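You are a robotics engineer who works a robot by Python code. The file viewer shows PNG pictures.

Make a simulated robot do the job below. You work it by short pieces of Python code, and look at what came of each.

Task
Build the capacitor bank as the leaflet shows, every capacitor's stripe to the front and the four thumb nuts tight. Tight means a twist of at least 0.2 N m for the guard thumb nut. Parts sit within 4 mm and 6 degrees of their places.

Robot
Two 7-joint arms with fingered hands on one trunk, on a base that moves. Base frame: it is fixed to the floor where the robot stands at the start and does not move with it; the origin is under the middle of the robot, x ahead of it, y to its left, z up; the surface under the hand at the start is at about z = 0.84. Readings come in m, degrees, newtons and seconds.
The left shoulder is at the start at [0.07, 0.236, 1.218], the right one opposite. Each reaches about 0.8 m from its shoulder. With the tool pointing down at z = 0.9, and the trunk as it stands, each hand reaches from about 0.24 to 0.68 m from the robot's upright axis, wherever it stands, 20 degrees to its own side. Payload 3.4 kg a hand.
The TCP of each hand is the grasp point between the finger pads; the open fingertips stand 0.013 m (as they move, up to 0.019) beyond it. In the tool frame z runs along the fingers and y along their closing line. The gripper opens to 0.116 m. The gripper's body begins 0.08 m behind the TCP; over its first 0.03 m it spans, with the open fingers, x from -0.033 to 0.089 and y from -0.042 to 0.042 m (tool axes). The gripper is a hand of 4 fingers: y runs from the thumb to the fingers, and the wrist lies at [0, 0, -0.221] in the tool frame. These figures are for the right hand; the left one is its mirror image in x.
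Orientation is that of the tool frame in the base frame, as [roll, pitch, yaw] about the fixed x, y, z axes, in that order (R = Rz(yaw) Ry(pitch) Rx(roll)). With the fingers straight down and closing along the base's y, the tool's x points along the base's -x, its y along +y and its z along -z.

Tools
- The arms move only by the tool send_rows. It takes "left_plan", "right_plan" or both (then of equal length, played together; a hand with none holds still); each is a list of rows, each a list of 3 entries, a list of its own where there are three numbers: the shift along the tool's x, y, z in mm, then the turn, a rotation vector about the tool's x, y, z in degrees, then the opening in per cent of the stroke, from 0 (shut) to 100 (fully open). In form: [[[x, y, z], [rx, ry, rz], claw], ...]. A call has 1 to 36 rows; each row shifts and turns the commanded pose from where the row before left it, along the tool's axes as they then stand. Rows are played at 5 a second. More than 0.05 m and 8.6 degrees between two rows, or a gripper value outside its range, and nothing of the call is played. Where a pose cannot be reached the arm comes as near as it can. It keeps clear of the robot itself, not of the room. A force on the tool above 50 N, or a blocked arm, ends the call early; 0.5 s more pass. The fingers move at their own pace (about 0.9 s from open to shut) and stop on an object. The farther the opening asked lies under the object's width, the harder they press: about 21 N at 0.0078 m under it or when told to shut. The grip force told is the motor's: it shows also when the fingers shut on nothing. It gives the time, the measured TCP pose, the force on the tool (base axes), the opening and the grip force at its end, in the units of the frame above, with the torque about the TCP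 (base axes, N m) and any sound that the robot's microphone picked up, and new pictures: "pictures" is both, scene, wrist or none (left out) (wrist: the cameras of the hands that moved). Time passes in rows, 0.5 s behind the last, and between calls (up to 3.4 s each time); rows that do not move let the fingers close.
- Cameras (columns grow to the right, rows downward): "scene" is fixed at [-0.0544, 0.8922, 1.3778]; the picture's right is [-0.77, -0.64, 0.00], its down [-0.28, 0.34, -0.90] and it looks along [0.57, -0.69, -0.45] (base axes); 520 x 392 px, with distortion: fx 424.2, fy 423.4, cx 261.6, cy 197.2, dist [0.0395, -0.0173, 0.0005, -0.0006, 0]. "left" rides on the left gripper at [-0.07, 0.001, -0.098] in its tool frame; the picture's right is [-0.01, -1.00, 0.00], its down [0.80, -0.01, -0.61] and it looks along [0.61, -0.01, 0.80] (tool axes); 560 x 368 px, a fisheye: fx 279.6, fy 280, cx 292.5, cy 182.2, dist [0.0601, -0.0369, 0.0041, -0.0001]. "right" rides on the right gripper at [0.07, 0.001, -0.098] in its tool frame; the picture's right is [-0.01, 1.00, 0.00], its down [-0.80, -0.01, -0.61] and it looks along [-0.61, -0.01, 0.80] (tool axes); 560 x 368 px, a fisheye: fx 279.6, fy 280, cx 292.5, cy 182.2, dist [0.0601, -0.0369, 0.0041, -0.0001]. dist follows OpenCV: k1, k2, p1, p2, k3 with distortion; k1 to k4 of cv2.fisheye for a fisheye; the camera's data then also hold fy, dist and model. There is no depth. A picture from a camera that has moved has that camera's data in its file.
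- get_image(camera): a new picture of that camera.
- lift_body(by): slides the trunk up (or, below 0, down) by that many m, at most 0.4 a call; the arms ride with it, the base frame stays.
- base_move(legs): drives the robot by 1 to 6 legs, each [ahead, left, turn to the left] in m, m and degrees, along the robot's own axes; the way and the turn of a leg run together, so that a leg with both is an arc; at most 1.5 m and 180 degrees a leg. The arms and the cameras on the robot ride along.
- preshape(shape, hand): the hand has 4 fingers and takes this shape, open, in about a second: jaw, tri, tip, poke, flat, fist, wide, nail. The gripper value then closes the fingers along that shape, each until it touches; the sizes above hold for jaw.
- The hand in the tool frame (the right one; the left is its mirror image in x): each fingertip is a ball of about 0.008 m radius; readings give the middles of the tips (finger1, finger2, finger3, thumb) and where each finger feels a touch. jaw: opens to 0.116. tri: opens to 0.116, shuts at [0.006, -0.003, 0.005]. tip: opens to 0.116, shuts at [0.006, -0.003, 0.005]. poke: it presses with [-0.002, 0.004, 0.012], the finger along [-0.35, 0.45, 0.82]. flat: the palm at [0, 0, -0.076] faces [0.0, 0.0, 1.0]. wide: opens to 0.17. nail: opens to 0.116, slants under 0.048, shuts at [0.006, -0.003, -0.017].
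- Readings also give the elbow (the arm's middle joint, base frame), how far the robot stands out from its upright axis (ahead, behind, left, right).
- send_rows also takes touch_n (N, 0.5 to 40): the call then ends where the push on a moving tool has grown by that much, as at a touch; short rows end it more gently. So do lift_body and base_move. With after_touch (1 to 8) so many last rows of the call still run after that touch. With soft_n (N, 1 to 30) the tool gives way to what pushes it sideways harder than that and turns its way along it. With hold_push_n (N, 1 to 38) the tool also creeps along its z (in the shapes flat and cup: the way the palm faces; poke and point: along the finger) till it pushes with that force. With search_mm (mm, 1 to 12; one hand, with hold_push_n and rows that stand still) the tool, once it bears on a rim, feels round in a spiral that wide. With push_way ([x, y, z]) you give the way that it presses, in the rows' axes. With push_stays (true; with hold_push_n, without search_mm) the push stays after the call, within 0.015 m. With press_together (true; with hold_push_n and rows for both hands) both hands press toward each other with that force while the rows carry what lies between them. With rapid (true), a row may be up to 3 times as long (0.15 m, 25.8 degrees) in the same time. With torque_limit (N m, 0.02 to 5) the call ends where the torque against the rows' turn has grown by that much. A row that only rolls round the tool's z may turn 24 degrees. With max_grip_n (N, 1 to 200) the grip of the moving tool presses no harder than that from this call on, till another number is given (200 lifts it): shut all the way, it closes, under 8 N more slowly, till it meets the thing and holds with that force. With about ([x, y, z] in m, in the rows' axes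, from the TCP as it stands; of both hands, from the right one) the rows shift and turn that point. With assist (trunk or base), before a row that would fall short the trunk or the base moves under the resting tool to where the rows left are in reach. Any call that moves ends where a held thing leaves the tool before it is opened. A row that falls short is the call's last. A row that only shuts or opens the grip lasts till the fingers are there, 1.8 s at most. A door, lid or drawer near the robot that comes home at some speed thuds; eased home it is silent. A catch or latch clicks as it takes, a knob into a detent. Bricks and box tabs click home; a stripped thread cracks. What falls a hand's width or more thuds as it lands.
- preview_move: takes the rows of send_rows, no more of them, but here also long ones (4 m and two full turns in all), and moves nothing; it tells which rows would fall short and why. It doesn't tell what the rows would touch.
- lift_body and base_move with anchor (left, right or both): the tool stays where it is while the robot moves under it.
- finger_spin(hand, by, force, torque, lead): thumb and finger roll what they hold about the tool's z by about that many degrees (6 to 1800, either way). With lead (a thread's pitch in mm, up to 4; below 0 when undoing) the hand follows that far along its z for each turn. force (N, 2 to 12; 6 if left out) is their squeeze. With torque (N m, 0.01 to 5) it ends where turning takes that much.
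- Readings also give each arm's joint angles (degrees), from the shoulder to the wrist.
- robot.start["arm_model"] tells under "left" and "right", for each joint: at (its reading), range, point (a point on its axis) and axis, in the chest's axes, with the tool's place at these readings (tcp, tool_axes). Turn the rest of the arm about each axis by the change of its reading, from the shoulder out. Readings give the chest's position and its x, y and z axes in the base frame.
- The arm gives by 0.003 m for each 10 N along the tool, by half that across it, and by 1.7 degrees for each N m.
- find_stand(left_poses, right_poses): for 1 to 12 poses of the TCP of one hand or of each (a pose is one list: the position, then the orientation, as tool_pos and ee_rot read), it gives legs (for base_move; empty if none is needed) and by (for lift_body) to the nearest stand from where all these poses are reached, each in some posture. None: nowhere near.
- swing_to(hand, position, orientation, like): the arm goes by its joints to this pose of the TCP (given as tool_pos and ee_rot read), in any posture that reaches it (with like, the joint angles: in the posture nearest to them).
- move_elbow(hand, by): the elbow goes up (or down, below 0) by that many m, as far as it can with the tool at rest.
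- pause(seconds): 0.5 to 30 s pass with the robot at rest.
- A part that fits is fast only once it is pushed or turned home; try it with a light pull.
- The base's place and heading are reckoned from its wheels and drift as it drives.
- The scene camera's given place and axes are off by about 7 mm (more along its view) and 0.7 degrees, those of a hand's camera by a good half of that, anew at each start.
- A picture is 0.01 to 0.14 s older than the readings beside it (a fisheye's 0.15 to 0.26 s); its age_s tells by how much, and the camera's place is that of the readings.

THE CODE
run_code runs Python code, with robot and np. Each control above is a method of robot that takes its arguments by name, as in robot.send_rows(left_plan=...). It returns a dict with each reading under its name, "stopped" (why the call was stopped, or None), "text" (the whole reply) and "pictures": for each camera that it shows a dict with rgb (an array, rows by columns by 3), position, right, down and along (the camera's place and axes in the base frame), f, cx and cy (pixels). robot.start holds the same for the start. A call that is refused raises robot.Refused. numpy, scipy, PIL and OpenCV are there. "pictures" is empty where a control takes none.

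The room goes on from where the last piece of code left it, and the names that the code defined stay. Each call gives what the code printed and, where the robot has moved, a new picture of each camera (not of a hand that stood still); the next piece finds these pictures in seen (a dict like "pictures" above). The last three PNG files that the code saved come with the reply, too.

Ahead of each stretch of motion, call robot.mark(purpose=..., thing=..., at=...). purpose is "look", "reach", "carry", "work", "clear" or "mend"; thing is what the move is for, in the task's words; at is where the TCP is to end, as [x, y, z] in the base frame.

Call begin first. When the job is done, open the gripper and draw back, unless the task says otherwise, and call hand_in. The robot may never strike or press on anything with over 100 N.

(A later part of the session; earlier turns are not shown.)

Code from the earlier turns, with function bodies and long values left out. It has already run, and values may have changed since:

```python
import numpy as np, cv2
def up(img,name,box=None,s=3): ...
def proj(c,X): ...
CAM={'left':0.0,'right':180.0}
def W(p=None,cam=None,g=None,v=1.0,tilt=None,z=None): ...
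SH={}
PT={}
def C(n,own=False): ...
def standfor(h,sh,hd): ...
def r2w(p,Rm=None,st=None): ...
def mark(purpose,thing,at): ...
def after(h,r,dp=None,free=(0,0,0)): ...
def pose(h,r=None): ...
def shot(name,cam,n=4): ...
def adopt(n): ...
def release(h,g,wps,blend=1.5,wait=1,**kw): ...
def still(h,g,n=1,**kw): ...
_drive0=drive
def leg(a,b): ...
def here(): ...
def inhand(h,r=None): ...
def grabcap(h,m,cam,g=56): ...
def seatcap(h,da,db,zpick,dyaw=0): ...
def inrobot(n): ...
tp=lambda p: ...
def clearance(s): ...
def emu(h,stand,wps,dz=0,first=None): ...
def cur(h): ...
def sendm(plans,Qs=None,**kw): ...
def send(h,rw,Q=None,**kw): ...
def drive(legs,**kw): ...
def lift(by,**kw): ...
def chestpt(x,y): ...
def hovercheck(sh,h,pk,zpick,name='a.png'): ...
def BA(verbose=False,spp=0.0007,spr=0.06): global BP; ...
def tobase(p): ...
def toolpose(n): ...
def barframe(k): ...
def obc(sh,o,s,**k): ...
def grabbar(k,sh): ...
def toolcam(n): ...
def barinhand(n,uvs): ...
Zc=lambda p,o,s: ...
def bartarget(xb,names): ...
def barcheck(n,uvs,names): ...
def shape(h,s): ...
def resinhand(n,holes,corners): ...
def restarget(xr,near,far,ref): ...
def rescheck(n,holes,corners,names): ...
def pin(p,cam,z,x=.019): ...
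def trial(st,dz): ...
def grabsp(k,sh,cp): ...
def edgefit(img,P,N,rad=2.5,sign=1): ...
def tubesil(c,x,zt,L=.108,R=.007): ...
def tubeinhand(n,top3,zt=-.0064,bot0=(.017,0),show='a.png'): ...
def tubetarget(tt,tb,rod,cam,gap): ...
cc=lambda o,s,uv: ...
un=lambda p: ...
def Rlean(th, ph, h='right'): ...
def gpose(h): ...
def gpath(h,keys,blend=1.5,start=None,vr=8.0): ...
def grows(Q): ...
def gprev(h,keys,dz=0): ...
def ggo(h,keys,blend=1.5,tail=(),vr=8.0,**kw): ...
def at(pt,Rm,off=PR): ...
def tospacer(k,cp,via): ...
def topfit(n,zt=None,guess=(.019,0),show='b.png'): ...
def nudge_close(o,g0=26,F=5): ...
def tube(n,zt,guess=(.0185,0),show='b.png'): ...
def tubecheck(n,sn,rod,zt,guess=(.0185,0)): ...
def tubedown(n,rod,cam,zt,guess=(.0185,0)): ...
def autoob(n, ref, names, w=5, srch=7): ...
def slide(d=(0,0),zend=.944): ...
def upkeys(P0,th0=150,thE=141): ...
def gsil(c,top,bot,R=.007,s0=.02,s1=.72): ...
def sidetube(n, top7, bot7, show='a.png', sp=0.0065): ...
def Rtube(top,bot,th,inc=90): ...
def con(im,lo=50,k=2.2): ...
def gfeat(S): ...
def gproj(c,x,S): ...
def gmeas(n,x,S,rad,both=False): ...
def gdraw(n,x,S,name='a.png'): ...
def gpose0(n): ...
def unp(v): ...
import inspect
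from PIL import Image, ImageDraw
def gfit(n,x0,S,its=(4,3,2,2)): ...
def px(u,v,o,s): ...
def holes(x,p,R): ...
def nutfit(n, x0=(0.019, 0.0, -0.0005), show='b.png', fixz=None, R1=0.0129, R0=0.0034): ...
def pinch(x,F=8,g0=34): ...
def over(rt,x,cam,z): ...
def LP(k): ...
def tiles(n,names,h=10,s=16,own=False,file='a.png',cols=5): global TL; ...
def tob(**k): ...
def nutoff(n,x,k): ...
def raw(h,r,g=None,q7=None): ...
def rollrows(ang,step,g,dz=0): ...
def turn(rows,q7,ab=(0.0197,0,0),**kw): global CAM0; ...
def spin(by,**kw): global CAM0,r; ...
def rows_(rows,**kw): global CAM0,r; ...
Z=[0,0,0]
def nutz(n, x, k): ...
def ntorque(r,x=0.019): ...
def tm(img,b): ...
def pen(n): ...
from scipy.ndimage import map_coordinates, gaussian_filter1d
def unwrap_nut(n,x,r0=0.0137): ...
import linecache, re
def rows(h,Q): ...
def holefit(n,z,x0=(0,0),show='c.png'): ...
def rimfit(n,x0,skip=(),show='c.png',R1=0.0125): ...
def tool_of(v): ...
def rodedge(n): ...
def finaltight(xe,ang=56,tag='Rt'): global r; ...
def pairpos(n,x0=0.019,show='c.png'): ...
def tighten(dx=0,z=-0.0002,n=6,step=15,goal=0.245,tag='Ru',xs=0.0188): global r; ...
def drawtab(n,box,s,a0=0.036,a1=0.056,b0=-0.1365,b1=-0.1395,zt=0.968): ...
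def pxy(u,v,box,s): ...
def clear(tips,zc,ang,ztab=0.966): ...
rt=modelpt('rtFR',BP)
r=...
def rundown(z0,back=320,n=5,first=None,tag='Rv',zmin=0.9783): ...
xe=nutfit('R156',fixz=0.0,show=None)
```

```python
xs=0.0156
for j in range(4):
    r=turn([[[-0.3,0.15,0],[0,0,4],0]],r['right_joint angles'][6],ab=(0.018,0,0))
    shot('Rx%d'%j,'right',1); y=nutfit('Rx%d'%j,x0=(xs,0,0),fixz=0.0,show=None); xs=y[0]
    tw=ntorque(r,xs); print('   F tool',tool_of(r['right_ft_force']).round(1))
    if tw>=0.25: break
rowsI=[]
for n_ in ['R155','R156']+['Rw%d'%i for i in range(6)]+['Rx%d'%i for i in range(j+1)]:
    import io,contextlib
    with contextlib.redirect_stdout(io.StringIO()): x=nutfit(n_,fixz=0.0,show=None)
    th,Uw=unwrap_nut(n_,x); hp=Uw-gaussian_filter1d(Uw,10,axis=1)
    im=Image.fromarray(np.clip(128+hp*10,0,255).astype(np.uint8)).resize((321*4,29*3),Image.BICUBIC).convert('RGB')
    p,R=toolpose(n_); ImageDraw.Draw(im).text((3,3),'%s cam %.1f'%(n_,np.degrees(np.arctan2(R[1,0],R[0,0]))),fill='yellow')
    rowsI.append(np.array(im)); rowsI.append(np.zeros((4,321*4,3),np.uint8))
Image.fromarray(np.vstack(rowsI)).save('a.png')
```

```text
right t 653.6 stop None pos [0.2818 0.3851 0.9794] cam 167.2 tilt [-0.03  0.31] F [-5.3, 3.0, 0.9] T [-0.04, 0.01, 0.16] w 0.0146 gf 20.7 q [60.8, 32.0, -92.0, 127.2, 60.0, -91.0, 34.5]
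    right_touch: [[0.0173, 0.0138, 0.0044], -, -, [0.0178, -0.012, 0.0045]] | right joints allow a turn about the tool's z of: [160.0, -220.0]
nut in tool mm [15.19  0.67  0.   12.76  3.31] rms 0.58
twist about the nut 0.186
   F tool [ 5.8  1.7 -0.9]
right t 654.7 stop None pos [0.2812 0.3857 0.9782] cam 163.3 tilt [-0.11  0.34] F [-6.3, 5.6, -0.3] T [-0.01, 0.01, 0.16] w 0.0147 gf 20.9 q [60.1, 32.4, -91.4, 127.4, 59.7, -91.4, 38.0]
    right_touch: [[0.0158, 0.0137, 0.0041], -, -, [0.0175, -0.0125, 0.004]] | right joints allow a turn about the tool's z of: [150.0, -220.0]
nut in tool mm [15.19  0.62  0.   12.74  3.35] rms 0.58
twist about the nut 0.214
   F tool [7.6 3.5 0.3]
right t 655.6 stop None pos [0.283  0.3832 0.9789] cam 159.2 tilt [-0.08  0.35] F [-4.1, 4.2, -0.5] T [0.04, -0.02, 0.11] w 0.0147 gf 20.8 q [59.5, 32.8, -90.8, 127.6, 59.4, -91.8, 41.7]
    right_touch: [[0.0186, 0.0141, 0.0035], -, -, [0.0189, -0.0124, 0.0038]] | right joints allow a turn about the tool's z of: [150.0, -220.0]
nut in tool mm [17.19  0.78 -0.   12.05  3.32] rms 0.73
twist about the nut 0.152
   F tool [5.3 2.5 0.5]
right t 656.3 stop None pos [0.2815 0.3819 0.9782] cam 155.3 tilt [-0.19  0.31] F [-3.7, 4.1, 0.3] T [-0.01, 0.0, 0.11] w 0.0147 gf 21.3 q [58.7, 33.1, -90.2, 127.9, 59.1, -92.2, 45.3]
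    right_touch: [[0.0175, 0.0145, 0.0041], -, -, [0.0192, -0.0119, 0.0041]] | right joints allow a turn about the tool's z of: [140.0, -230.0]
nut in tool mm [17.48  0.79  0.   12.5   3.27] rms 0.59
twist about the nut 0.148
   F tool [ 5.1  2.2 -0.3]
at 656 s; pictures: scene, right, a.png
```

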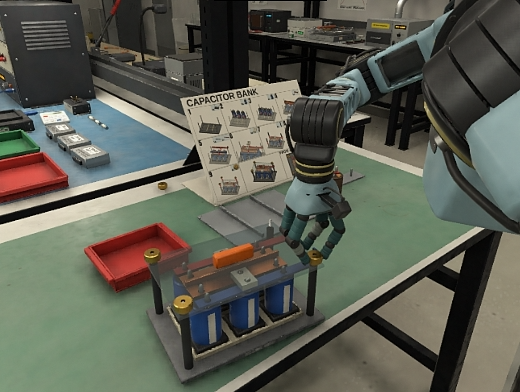

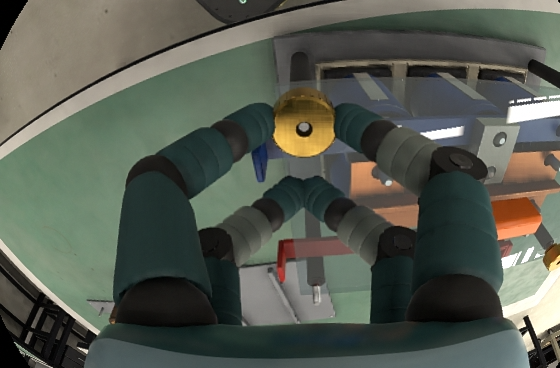

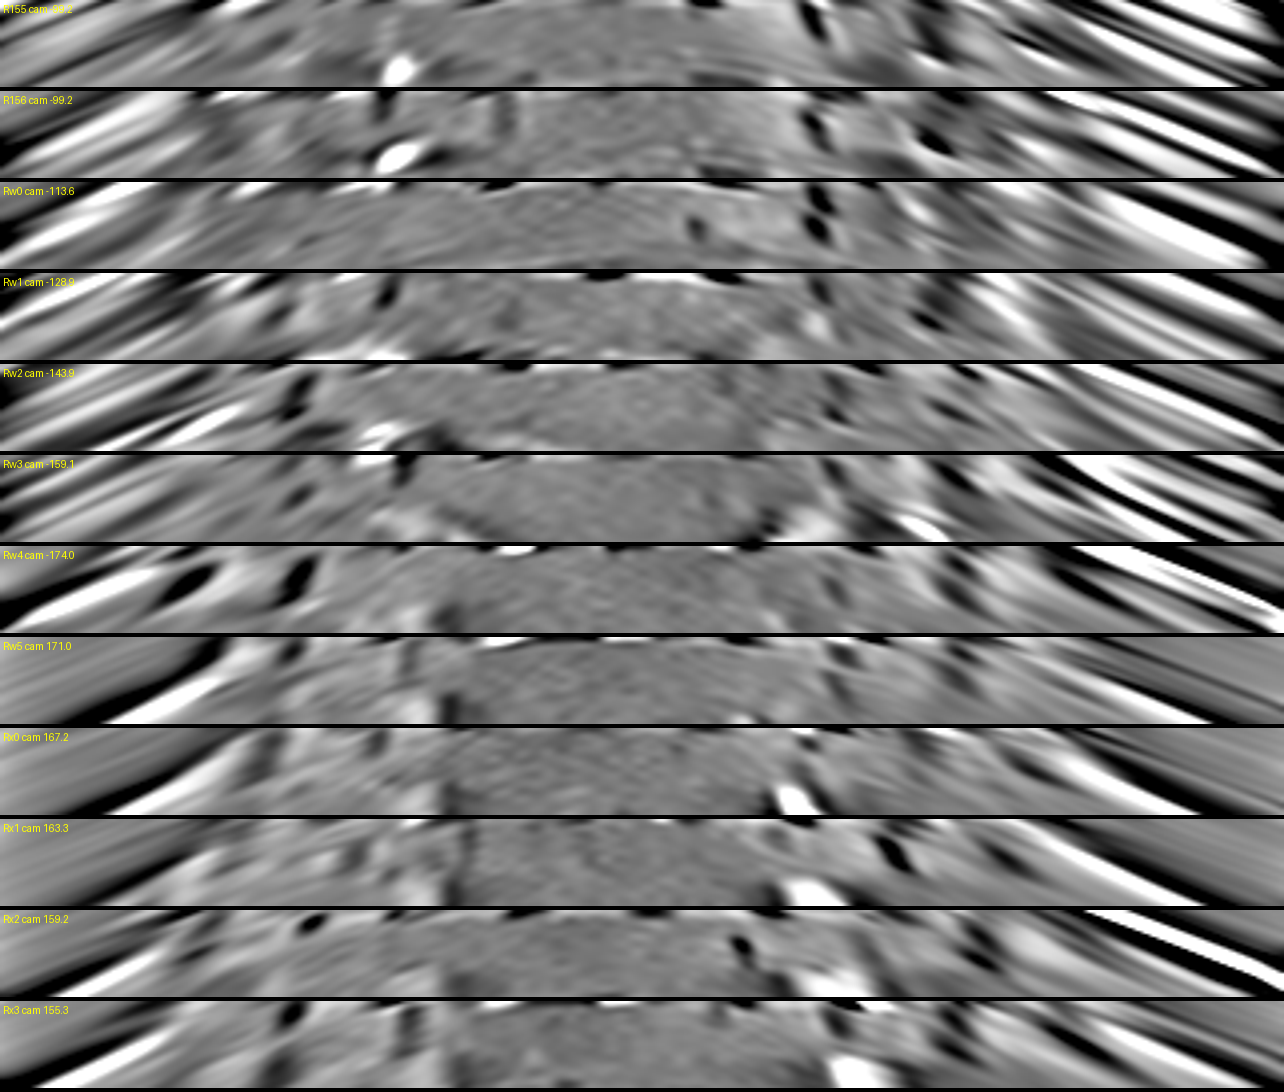

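```python
q7=r['right_joint angles'][6]
r=turn([[Z,Z,14],[[0,0,-3.5],Z,15],[Z,Z,28]]+[[[0,0.05,0],[0,0,-8],28]]*10+[[[0,0,1.7],[0,0,-8],28]]*2+[[Z,Z,28]]*4,q7,ab=(0.0195,0,0))
xe=pairpos('R158')
```

```text
right t 661.5 stop None pos [0.2732 0.4081 0.9803] cam 250.6 tilt [-0.16  0.16] F [-0.2, 0.6, -0.3] T [-0.05, 0.01, -0.01] w 0.034 gf 0.0 q [71.4, 25.0, -100.9, 124.2, 65.7, -84.7, -42.3]
    right_mean force: [0.18, 0.27, -0.19] | right joints allow a turn about the tool's z of: [240.0, -130.0]
nut in tool mm [17.64 -1.14  2.6  12.99  3.41] rms 0.53
at 662 s; pictures: scene, right, c.png
```

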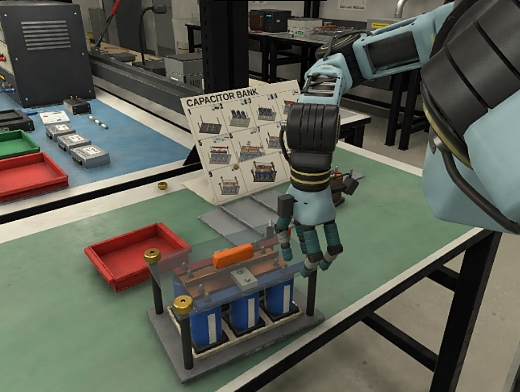

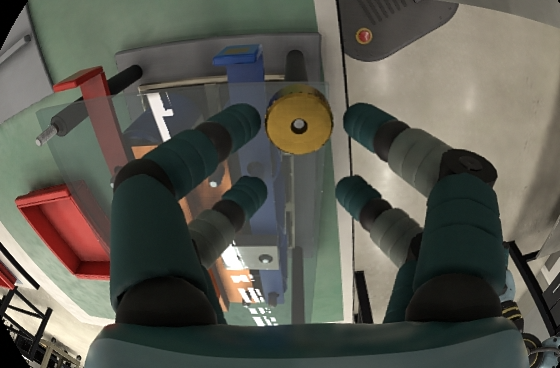

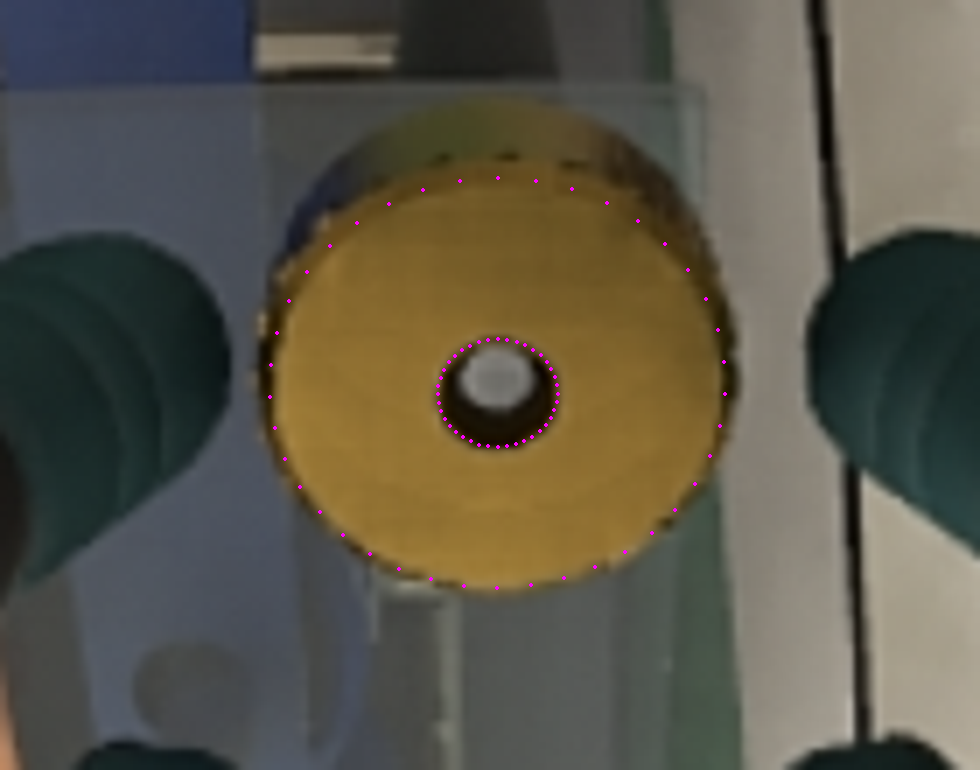

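```python
rows_([[[-0.9,-1.0,2.8],Z,28],[Z,Z,28],[Z,Z,28]]+[[Z,Z,0]]*6,max_grip_n=200)
shot('R159','right',1); zt=r['right_tool_pos'][2]-0.9777; xe=nutfit('R159',fixz=zt,show=None); ntorque(r,xe[0])
def meantw(xs,n=2):
    out=[]
    with contextlib.redirect_stdout(io.StringIO()):
        out.append(ntorque(r,xs))
        for _ in range(n): out.append(ntorque(robot.pause(seconds=0.5),xs))
    return out
def fine(xs,z,n,step=5,goal=0.255,tag='Ry',dx0=0.0,target=18.8):
    global r
    dx=dx0; dy=0; best=0
    for j in range(n):
        r=turn([[[dx,dy,0],[0,0,step],0]],r['right_joint angles'][6],ab=(0.0188,0,0))
        shot(tag+str(j),'right',1)
        with contextlib.redirect_stdout(io.StringIO()):
            xs=nutfit(tag+str(j),x0=(xs,0,z),fixz=z,show=None)[0]; tw=ntorque(r,xs)
        F=tool_of(r['right_ft_force']); m=[tw]
        if tw>=goal-0.03: m=meantw(xs)
        print('   >>> x',round(xs*1e3,1),'F',F.round(1),'twist',np.round(m,3))
        best=max(best,np.mean(m))
        if len(m)>1 and np.mean(m)>=goal: break
        if len(m)==1 and best>0.2 and tw<best-0.06: break
        dx=float(np.clip(0.25*(xs*1e3-target),-0.6,0.6)); dy=float(np.clip(F[1]/10,-0.3,0.3))
    return xs,best
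if abs(xe[0]-0.0188)<0.002: xs,best=fine(xe[0],zt,8,dx0=float(np.clip(0.4*(xe[0]*1e3-18.8),-0.6,0.6)))
```

```text
right t 665.3 stop None pos [0.272  0.4088 0.9787] cam 251.2 tilt [ 0.09 -0.03] F [-2.4, -0.6, 13.0] T [-0.25, -0.12, -0.05] w 0.0128 gf 21.0 q [71.4, 25.2, -101.0, 124.2, 65.2, -84.2, -43.0]
    right_mean force: [-0.69, -0.38, 4.08] | right_touch: [[0.0193, 0.0124, 0.0045], -, -, [0.0189, -0.0138, 0.0034]] | right joints allow a turn about the tool's z of: [240.0, -130.0]
nut in tool mm [18.43 -1.03  1.   13.2   3.44] rms 0.59
twist about the nut -0.012
right t 666.1 stop None pos [0.2734 0.4063 0.9776] cam 246.5 tilt [ 0.09 -0.04] F [0.1, 1.0, 1.5] T [-0.04, -0.08, 0.01] w 0.0123 gf 21.3 q [70.7, 25.6, -100.5, 124.2, 64.9, -84.7, -38.8]
    right_touch: [[0.0188, 0.0121, 0.0034], -, -, [0.0191, -0.0139, 0.0028]] | right joints allow a turn about the tool's z of: [230.0, -140.0]
   >>> x 17.9 F [-1.   0.3 -1.5] twist [0.016]
right t 666.8 stop None pos [0.2759 0.4073 0.9769] cam 241.4 tilt [ 0.13 -0.18] F [-1.0, 0.4, 1.0] T [0.07, 0.08, -0.01] w 0.0122 gf 21.9 q [70.0, 25.9, -99.9, 124.1, 64.4, -85.2, -34.0]
    right joints allow a turn about the tool's z of: [230.0, -140.0]
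   >>> x 18.1 F [ 0.1  1.1 -1. ] twist [0.009]
right t 667.5 stop None pos [0.2781 0.4064 0.9781] cam 236.7 tilt [0.14 0.03] F [-6.1, -1.9, 19.3] T [0.33, -0.18, 0.4] w 0.0123 gf 21.0 q [69.4, 26.4, -99.1, 124.0, 64.4, -85.4, -30.2]
    right joints allow a turn about the tool's z of: [220.0, -150.0]
   >>> x 18.5 F [  4.9   4.1 -19.3] twist [ 0.475 -0.029  0.172]
right t 669.5 stop None pos [0.2799 0.4053 0.9763] cam 231.2 tilt [-0.14 -0.02] F [-5.9, -2.0, 23.0] T [0.62, -0.12, 0.5] w 0.0123 gf 21.5 q [68.7, 26.6, -98.5, 124.0, 64.1, -86.3, -25.1]
    right joints allow a turn about the tool's z of: [220.0, -150.0]
   >>> x 18.1 F [  5.3   3.3 -23. ] twist [0.56  0.014 0.006]
right t 671.3 stop None pos [0.2803 0.405  0.9777] cam 226.0 tilt [-0. -0.] F [-6.2, -0.2, 21.9] T [0.61, 0.1, 0.44] w 0.0118 gf 20.7 q [68.0, 27.2, -97.8, 124.2, 63.6, -86.6, -20.5]
    right joints allow a turn about the tool's z of: [210.0, -160.0]
   >>> x 18.6 F [  4.5   4.3 -21.9] twist [0.52  0.919 0.07 ]
at 673 s; pictures: scene, right
```

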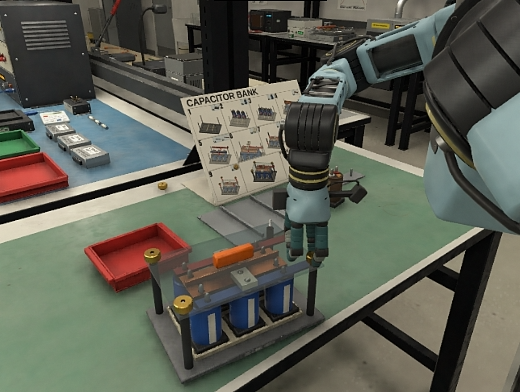

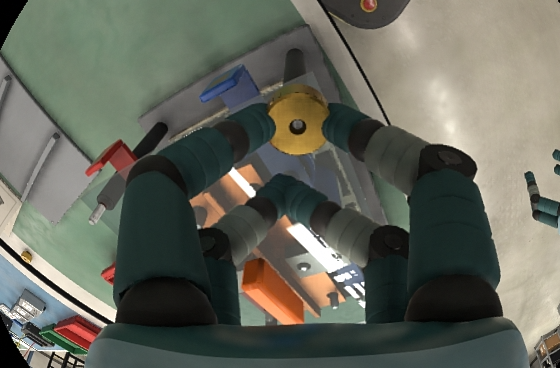

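```python
rows_([[[0,0,-1.5],Z,14],[[0,0,-1.5],Z,28],[Z,Z,28],[Z,Z,28],[Z,Z,28]])
print(r['text'][-900:])
xe=pairpos('R160'); shot('S113','scene')
ims=[np.array(Image.fromarray(C(n_)['rgb'][50:260,200:405]).resize((410,420),Image.BICUBIC)) for n_ in ['R158','R159','Ry0','Ry1','Ry2','Ry3','Ry4','R160']]
Image.fromarray(np.vstack([np.hstack(ims[:4]),np.hstack(ims[4:])])).save('a.png')
rowsI=[]
for n_,z_ in [('R158',.0026),('R159',0),('Ry0',0),('Ry1',0),('Ry2',0),('Ry3',0),('Ry4',0),('R160',.002)]:
    with contextlib.redirect_stdout(io.StringIO()): x=nutfit(n_,fixz=z_,show=None)
    th,Uw=unwrap_nut(n_,x); hp=Uw-gaussian_filter1d(Uw,10,axis=1)
    im=Image.fromarray(np.clip(128+hp*10,0,255).astype(np.uint8)).resize((321*4,29*3),Image.BICUBIC).convert('RGB')
    p,R=toolpose(n_); ImageDraw.Draw(im).text((3,3),'%s cam %.1f'%(n_,np.degrees(np.arctan2(R[1,0],R[0,0]))),fill='yellow')
    rowsI.append(np.array(im)); rowsI.append(np.zeros((4,321*4,3),np.uint8))
Image.fromarray(np.vstack(rowsI)).save('b.png')
```

```text
right t 674.4 stop None pos [0.2804 0.4047 0.9782] cam 225.8 tilt [-0.07  0.07] F [-0.3, 0.3, -0.4] T [0.0, 0.02, 0.02] w 0.0328 gf 0.0 q [68.0, 27.0, -97.7, 124.0, 63.9, -86.8, -20.3]
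    right_mean force: [0.19, -0.2, 0.14] | right joints allow a turn about the tool's z of: [210.0, -160.0]
oint angles: [-48.7, 40.1, 7.9, 114.0, -144.7, 64.8, -8.3]
left_elbow: [-0.1784, 0.7304, 1.1692]
right_tool_pos: [0.2813, 0.4027, 0.9782]
right_ee_rot: [-180.0, -0.1, -134.3]
right_ft_force: [-0.3, 0.3, -0.4]
right_mean force: [0.19, -0.2, 0.14]
right_wrist_torque: [0.0, 0.02, 0.02]
right_grip_width: 0.0328
right_grip_force: 0.0
right_shape: tip
right_fingertips: [[0.019, 0.0238, 0.0039], [-0.0188, 0.0238, 0.0053], [-0.0186, -0.0248, 0.0051], [0.0192, -0.0243, 0.0038]]
right_joint angles: [68.0, 27.0, -97.7, 124.0, 63.9, -86.8, -20.3]
right_elbow: [0.3864, 0.116, 1.2273]
right joints allow a turn about the tool's z of: [210.0, -160.0]
trunk travel left (down, up): [-0.837, 0.103]
robot x, y, heading: [0.0007, 0.3517, 16.1]
stands out: [0.374, 0.263, 0.486, 0.393]
chest position: [0.0002, 0.3546, 1.3292]
chest axes: [[0.96, 0.2801, -0.0012], [-0.2801, 0.96, -0.001], [0.0009, 0.0013, 1.0]]
nut in tool mm [19.78 -0.56  0.5  12.75  3.46] rms 0.45
at 674 s; pictures: scene, right, c.png, a.png, b.png
```

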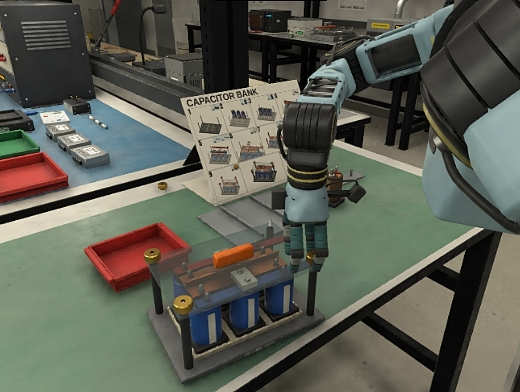

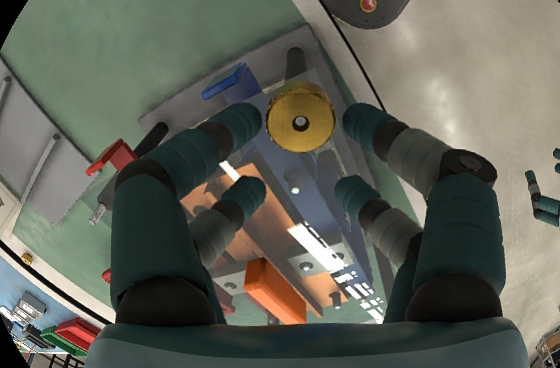

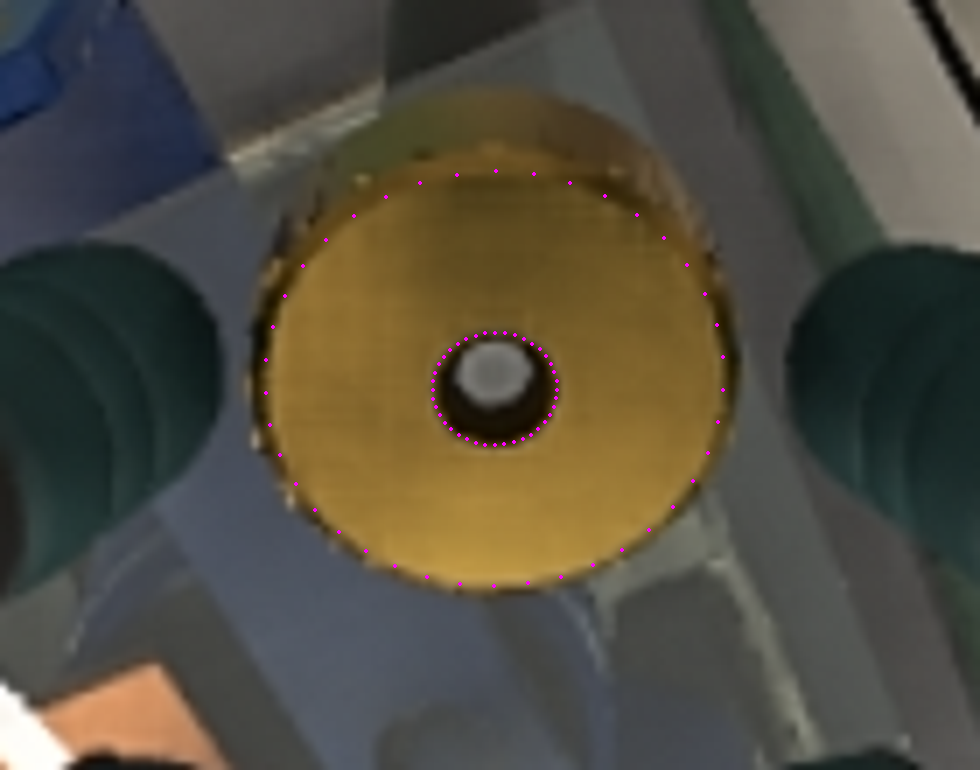

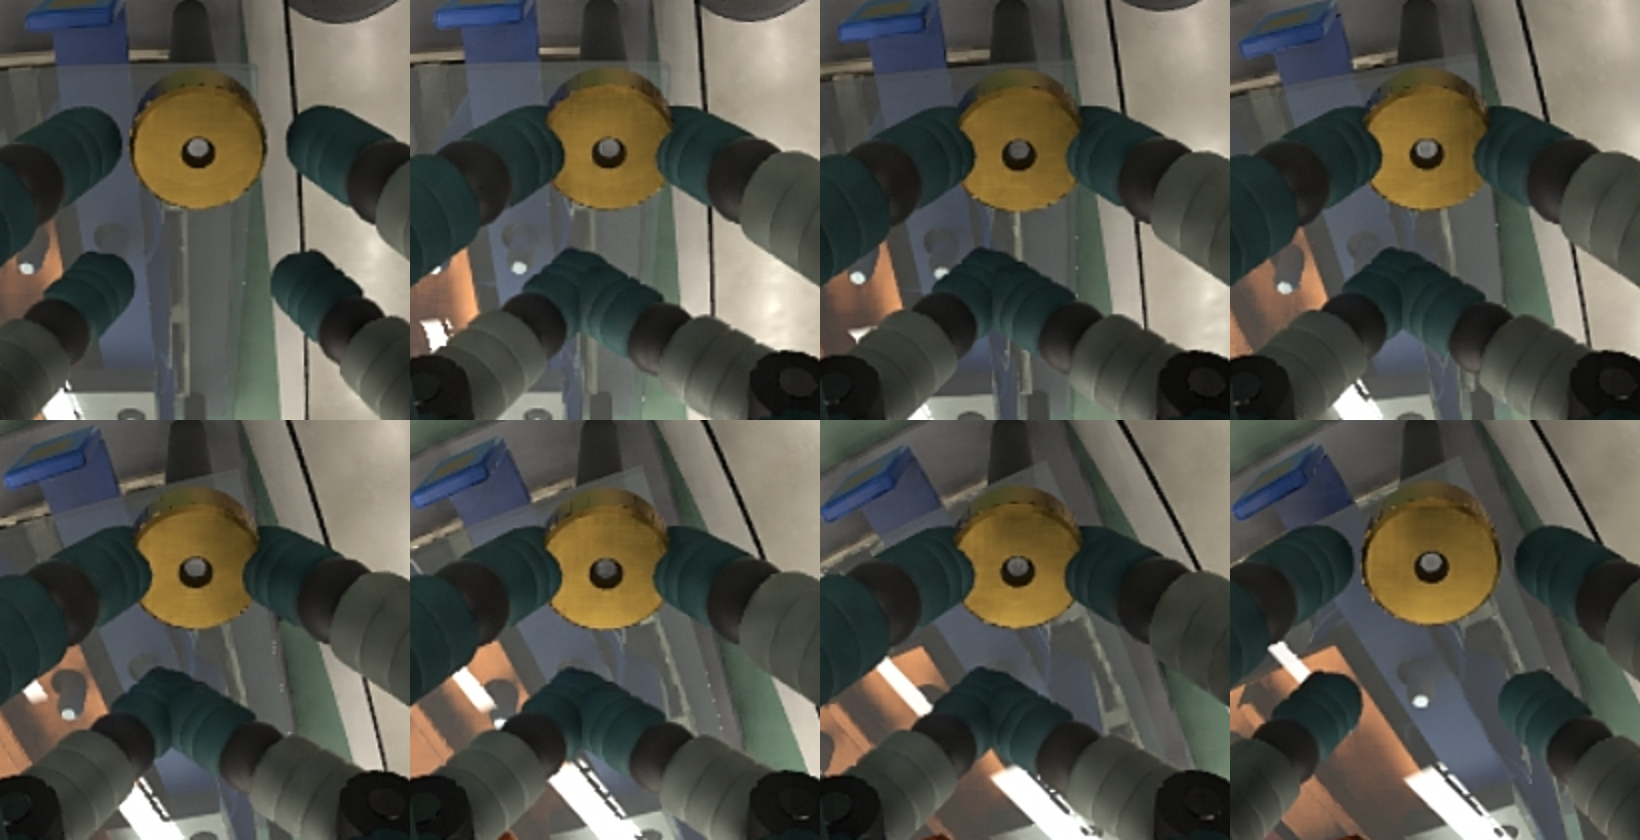

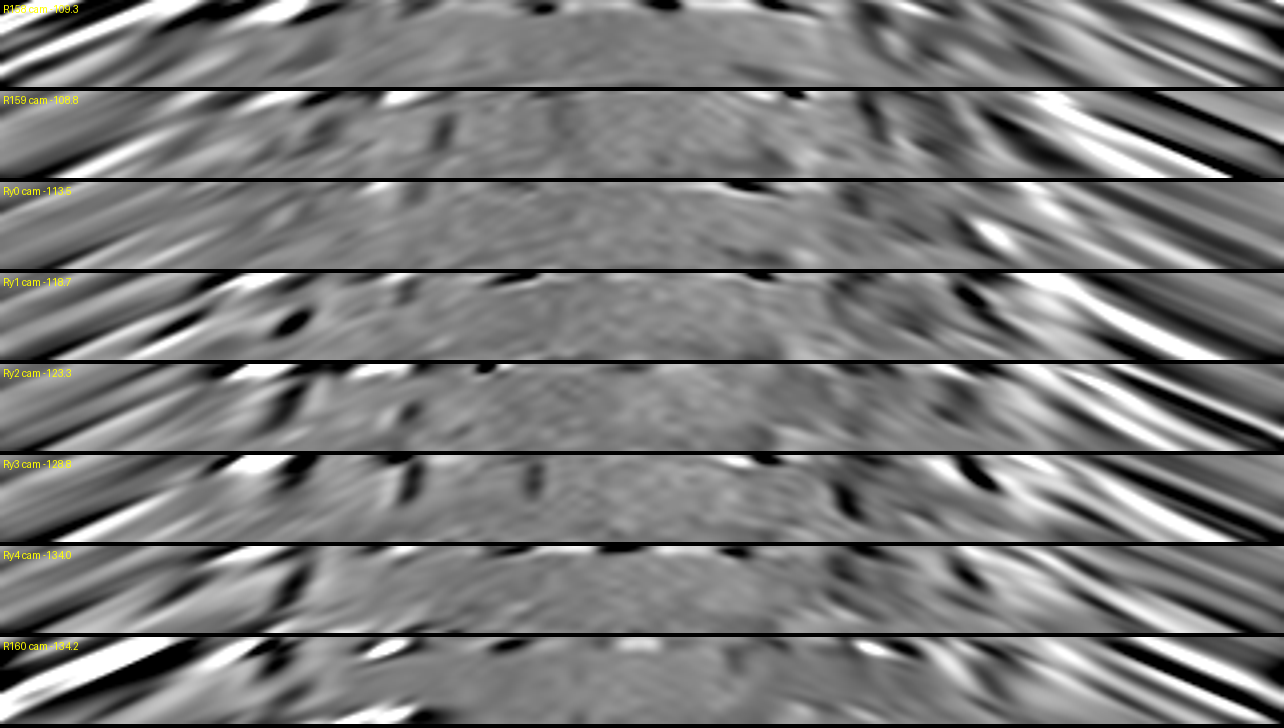

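```python
for n_ in ('R159','Ry3'): pen(n_)
tiles('R160',['P4r','P4w','P5w','P5r','P6w','P6r','P3w','P3r','rtBR','P2r'])
up(C('S113')['rgb'],'b.png',(135,205,335,330),7)
```

```text
R159 half gap mm 15.38 rear 14.0 (4.25, 0.0, 0.84) (-11.75, 0.0, 0.56)
Ry3 half gap mm 15.57 rear 14.25 (3.0, 0.0, 0.76) (-12.0, 0.5, 0.64)
at 674 s; pictures: a.png, b.png
```

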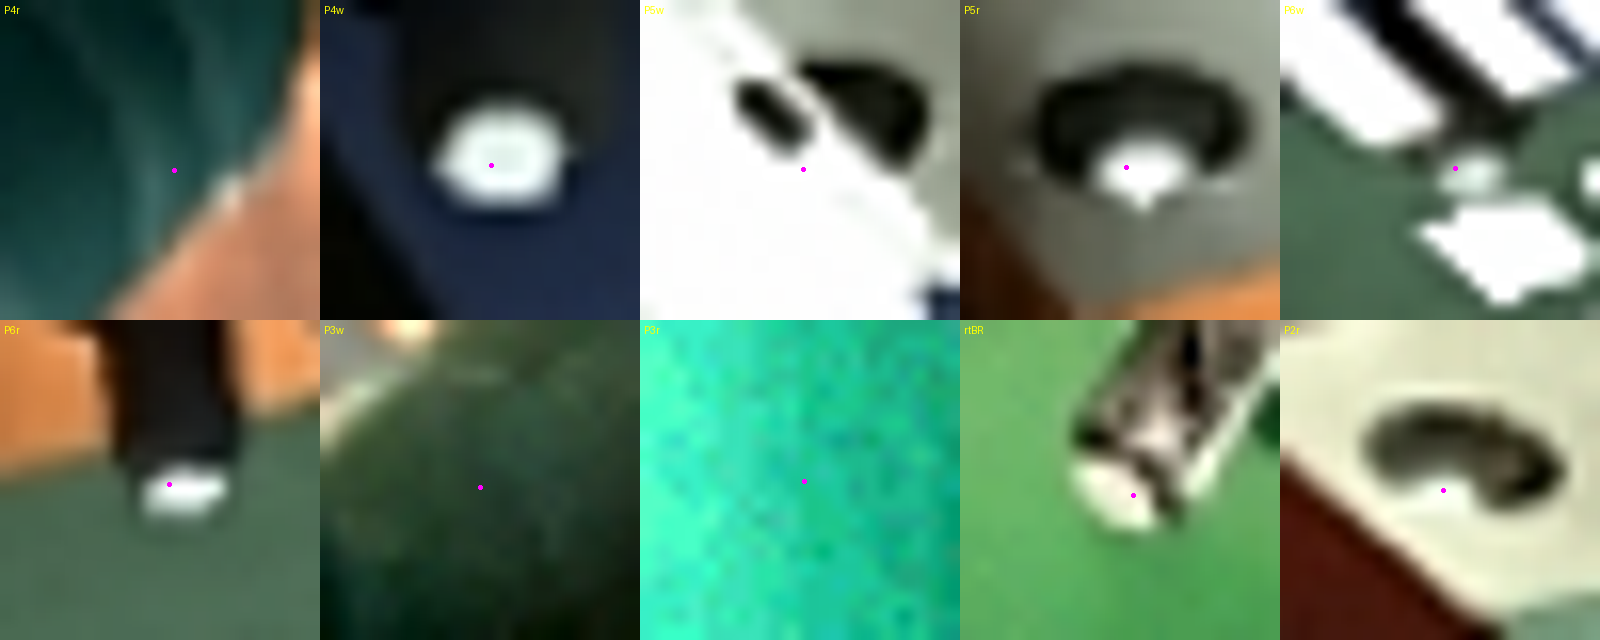

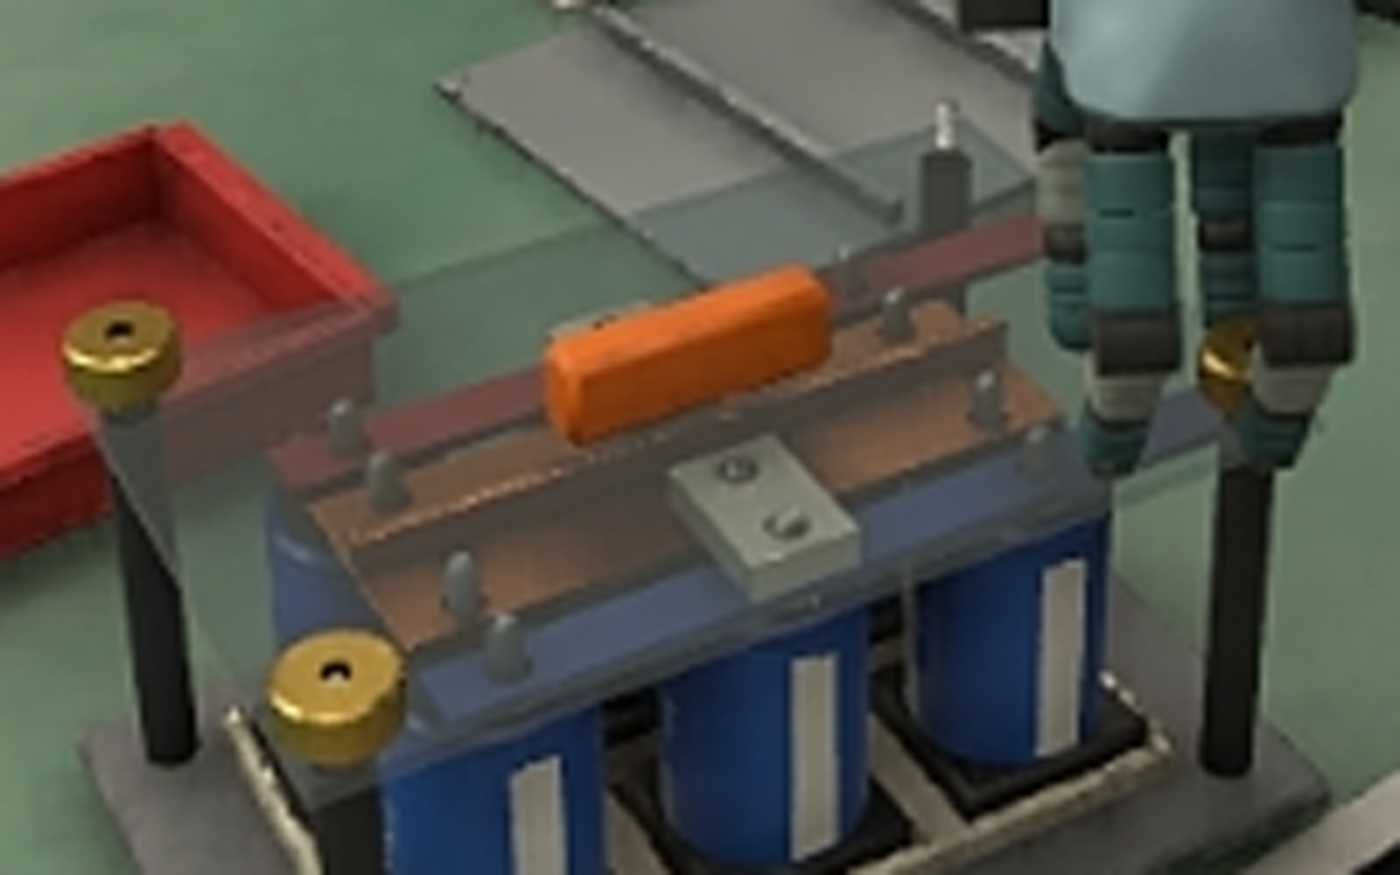

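```python
tob(P4w=(503,160),P5r=(1143,172),P6w=(1471,177),P6r=(185,493),rtBR=(1112,495))
BA(); adopt('R160'); p,R=toolpose('R160'); print(p)
xe=nutfit('R160',fixz=p[2]-0.9777,show=None); nutz('R160',xe,'FR')
```

```text
rms px 0.34 big []
right [-3.5  2.9  1.6] [-0.13 -0.12 -0.  ] BP [0.3719 0.4753] -18.96 [0.1149 0.0699 0.8515 0.976  0.103  0.0668 0.8584] stand [-0.75  1.59  0.1 ]
{'R152': [-0.77, 0.06, 0.64, 0.02, 0.01, 0.01], 'R153': [-0.25, 0.52, 0.47, 0.02, 0.01, 0.01], 'R160': [0.92, 0.29, -1.0, -0.01, 0.01, -0.02]}
[0.28207406 0.40468655 0.97663633]
nut in tool mm [20.51 -0.62 -1.06 12.56  3.4 ] rms 0.44
nut top z 0.9778 in tool [20.54 -0.62 -1.13] miss [ 0.23 -0.21] R1 12.55 R0 3.4
at 674 s; pictures: none, as the robot has not moved
```

```python
def meantw(xs,n=2):
    out=[]
    with contextlib.redirect_stdout(io.StringIO()):
        out.append(ntorque(r,xs)); txt=[]
        for _ in range(n):
            q_=robot.pause(seconds=0.5); out.append(ntorque(q_,xs)); txt+=[l for l in q_['text'].split('\n') if not l.startswith(('t:','left_','right','trunk','robot x','stands','chest'))]
    if txt: print(txt)
    return out
rows_([[[1.6,-0.6,-1.8],Z,28],[Z,Z,28],[Z,Z,28]]+[[Z,Z,0]]*6,max_grip_n=200)
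shot('R161','right',1); pen('R161'); xe=nutfit('R161',fixz=0.0006,show=None); ntorque(r,xe[0])
if abs(xe[0]-0.0188)<0.002 and abs(r['right_mean force'][2])<1.5: xs,best=fine(xe[0],0.0006,6,goal=0.245,tag='Rz',dx0=float(np.clip(0.4*(xe[0]*1e3-18.8),-0.6,0.6)))
def ribs(lst,file='b.png'):
    rowsI=[]
    for n_,z_ in lst:
        if n_ not in SH: continue
        with contextlib.redirect_stdout(io.StringIO()): x=nutfit(n_,fixz=z_,show=None)
        th,Uw=unwrap_nut(n_,x); hp=Uw-gaussian_filter1d(Uw,10,axis=1)
        im=Image.fromarray(np.clip(128+hp*10,0,255).astype(np.uint8)).resize((321*4,29*3),Image.BICUBIC).convert('RGB')
        p,R=toolpose(n_); ImageDraw.Draw(im).text((3,3),'%s cam %.1f'%(n_,np.degrees(np.arctan2(R[1,0],R[0,0]))),fill='yellow')
        rowsI.append(np.array(im)); rowsI.append(np.zeros((4,321*4,3),np.uint8))
    Image.fromarray(np.vstack(rowsI)).save(file)
ribs([('R160',-.001),('R161',.0006)]+[('Rz%d'%i,.0006) for i in range(6)])
```

```text
right t 677.1 stop None pos [0.2797 0.4028 0.9794] cam 225.8 tilt [-0.07  0.07] F [0.8, -1.3, -0.4] T [0.04, 0.01, 0.03] w 0.0155 gf 20.4 q [68.1, 27.1, -97.5, 124.5, 64.0, -87.0, -20.1]
    right_mean force: [0.1, 0.09, 0.1] | right_touch: [[0.0176, 0.0123, 0.0039], -, -, [0.0191, -0.0139, 0.0033]] | right joints allow a turn about the tool's z of: [210.0, -160.0]
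R161 half gap mm 18.35 rear 7.0 (-3.0, 0.0, 0.7) (-3.75, 0.75, 0.61)
nut in tool mm [19.42 -1.06  0.6  12.34  3.32] rms 0.46
twist about the nut 0.001
right t 677.9 stop None pos [0.2824 0.4031 0.9811] cam 221.2 tilt [-0.07  0.08] F [1.6, 0.6, -0.7] T [0.05, -0.01, 0.19] w 0.0154 gf 21.0 q [67.4, 27.7, -97.0, 124.8, 63.7, -87.4, -15.9]
    right_touch: [[0.0177, 0.0125, 0.0048], -, -, [0.019, -0.0139, 0.0035]] | right joints allow a turn about the tool's z of: [210.0, -160.0]
   >>> x 19.0 F [-1.6 -0.6  0.7] twist [0.179]
right t 678.6 stop None pos [0.2807 0.4029 0.981 ] cam 216.4 tilt [-0.04  0.22] F [1.5, 1.9, 0.7] T [0.05, 0.05, 0.32] w 0.0155 gf 21.2 q [67.6, 28.0, -97.1, 124.9, 63.8, -87.2, -11.2]
    right_touch: [[0.018, 0.013, 0.0045], -, -, [0.0185, -0.0145, 0.0029]] | right joints allow a turn about the tool's z of: [200.0, -170.0]
   >>> x 18.6 F [-2.3  0.6 -0.7] twist [0.332 0.295 0.286]
at 680 s; pictures: scene, right, b.png
```

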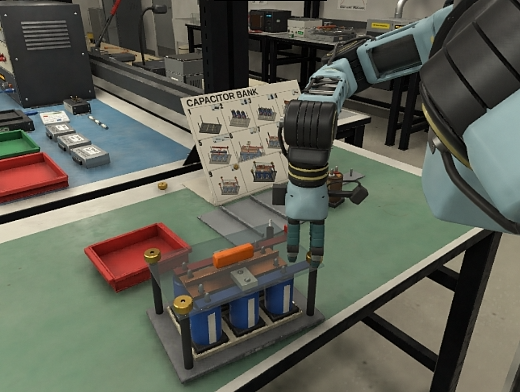

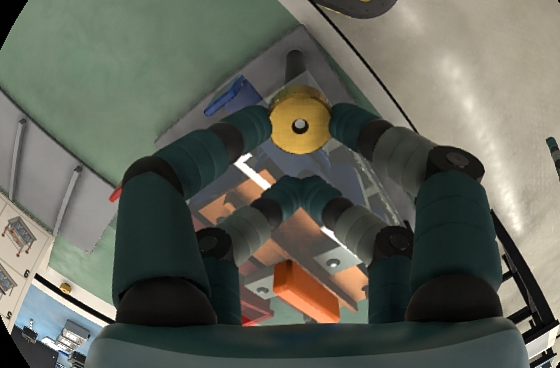

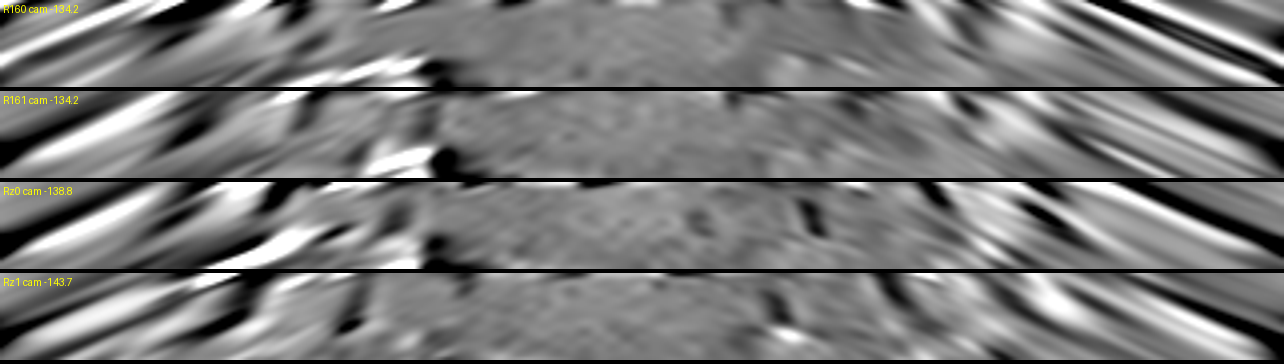

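```python
p0=cur('right')
mark('clear','thumb nut',[p0[0],p0[1],1.035])
r=release('right',28,[W((p0[0],p0[1],1.005),g=28,v=0.5),W((p0[0]+0.03,p0[1]-0.03,1.035),cam=195,g=36,v=0.6)]); after('right',r)
shot('R162','right'); shot('S114','scene')
up(C('S114')['rgb'],'a.png',(120,70,260,230),6)
best=[]
for n_ in SH:
    c=C(n_)
    if c['cam']=='scene': continue
    v_=PT['n4']-c['position']
    if v_@c['along']>0.3*np.linalg.norm(v_):
        u_=proj(c,PT['n4'])
        if 5<u_[0]<555 and 5<u_[1]<320: best.append((round(np.linalg.norm(v_),3),n_,u_.round(0)))
print(sorted(best,key=lambda b:b[0])[:12])
for hd in (40,50,60,70,80):
    for ysh in (0.38,0.43):
        xs_=0.30
        while clearance(standfor('right',(xs_+0.002,ysh),hd))>0.02: xs_+=0.002
        print(hd,ysh,round(xs_,3),standfor('right',(xs_,ysh),hd).round(3))
```

```text
right t 682.2 stop None pos [0.312  0.3713 1.0348] cam 194.8 tilt [-0.02  0.06] F [0.1, -1.3, 0.2] T [0.0, -0.03, -0.01] w 0.0407 gf 0.1 q [70.4, 37.2, -87.8, 130.8, 71.9, -92.7, 4.8]
    right joints allow a turn about the tool's z of: [180.0, -180.0]
[(np.float64(0.226), 'R24', array([398., 215.])), (np.float64(0.259), 'R54', array([172., 313.])), (np.float64(0.278), 'R51', array([180., 279.])), (np.float64(0.302), 'R23', array([379., 153.])), (np.float64(0.338), 'R33', array([ 43., 260.])), (np.float64(0.338), 'R34', array([ 43., 260.])), (np.float64(0.345), 'R35', array([ 52., 247.])), (np.float64(0.355), 'R32', array([ 61., 233.])), (np.float64(0.391), 'R40', array([ 10., 262.])), (np.float64(0.399), 'R41', array([ 19., 245.])), (np.float64(0.405), 'R39', array([ 27., 236.])), (np.float64(0.44), 'R27', array([325., 270.]))]
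40 0.38 0.39 [ 0.184  0.517 40.   ]
40 0.43 0.4 [ 0.194  0.567 40.   ]
50 0.38 0.384 [ 0.157  0.479 50.   ]
50 0.43 0.394 [ 0.167  0.529 50.   ]
60 0.38 0.374 [ 0.134  0.438 60.   ]
60 0.43 0.384 [ 0.144  0.488 60.   ]
70 0.38 0.358 [ 0.111  0.395 70.   ]
70 0.43 0.368 [ 0.121  0.445 70.   ]
80 0.38 0.334 [ 0.088  0.352 80.   ]
80 0.43 0.344 [ 0.098  0.402 80.   ]
at 682 s; pictures: scene, right, a.png
```

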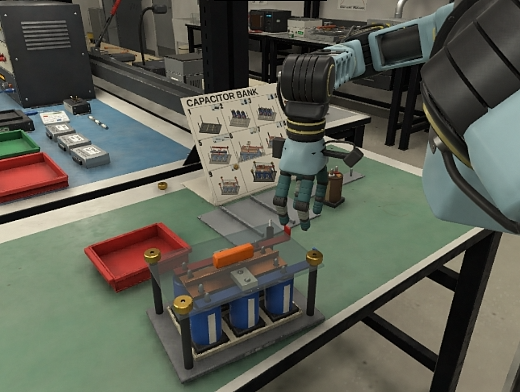

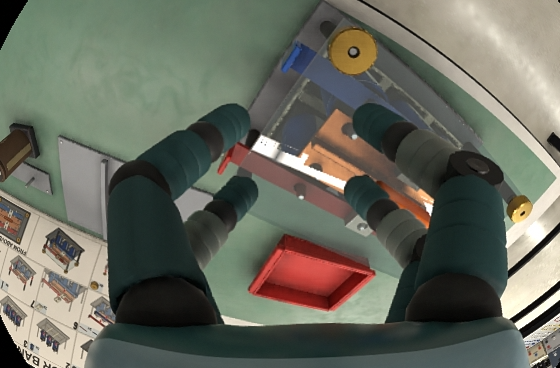

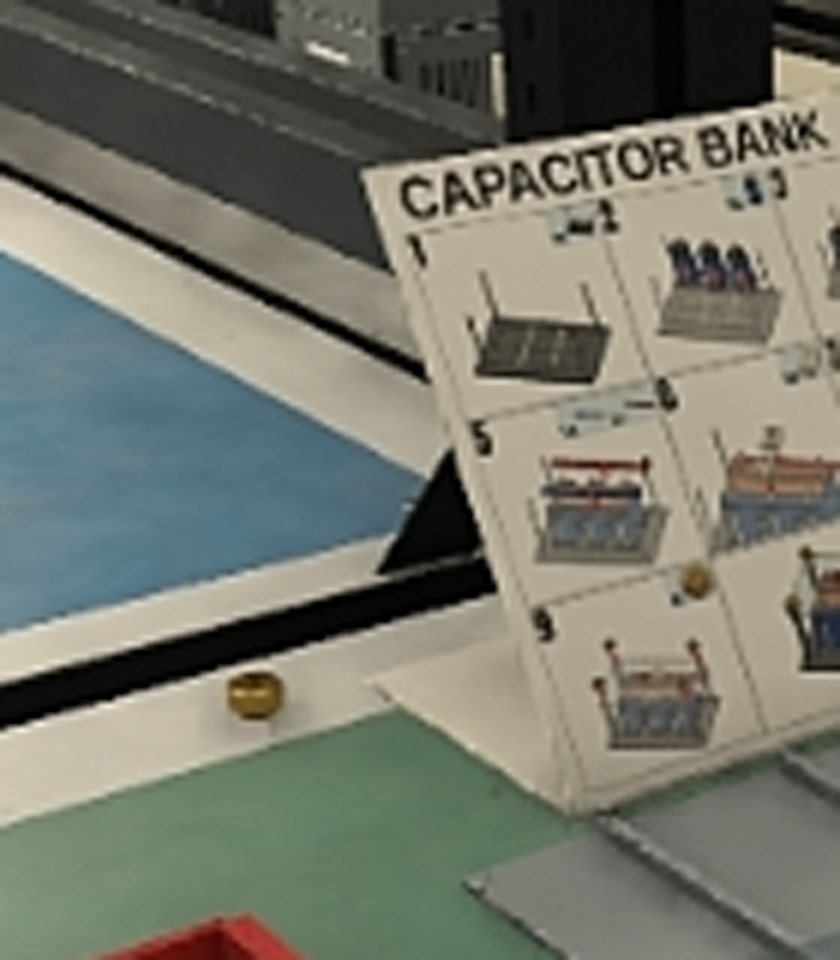

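```python
up(C('R24')['rgb'],'a.png',None,3); up(C('R23')['rgb'],'b.png',None,3)
print(PT['n4'])
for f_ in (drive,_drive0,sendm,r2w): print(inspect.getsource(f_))
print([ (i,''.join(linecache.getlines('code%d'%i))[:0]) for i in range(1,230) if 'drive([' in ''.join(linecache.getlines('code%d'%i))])
```

```text
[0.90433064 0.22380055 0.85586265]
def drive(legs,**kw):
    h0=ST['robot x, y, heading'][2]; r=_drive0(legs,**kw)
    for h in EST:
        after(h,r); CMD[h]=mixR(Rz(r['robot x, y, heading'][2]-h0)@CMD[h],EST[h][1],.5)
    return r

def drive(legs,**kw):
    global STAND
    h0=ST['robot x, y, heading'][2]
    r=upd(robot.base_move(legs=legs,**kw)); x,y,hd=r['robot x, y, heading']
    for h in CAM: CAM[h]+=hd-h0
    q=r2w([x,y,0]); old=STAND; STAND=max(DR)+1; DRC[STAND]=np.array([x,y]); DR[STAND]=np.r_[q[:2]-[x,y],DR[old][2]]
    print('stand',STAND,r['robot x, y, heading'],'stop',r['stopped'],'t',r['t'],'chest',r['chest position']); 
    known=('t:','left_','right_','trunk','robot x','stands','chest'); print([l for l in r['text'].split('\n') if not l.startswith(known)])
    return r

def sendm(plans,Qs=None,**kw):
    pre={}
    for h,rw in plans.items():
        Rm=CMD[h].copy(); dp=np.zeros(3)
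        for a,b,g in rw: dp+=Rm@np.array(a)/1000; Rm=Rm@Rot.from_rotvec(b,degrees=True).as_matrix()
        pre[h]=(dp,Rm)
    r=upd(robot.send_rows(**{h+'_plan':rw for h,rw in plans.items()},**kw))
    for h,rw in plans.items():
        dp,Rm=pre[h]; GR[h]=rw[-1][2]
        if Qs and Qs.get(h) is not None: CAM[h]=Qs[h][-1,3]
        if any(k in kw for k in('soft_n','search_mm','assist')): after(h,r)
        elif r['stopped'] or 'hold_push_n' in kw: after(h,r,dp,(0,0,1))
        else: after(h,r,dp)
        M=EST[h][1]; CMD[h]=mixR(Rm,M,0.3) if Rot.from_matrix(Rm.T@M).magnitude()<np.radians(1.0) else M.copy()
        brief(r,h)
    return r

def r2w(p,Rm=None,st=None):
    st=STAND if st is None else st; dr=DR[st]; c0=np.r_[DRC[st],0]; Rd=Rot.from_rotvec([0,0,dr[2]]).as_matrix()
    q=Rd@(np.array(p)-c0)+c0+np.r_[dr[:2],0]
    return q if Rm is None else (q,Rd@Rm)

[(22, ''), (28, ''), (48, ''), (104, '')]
at 682 s; pictures: a.png, b.png
```

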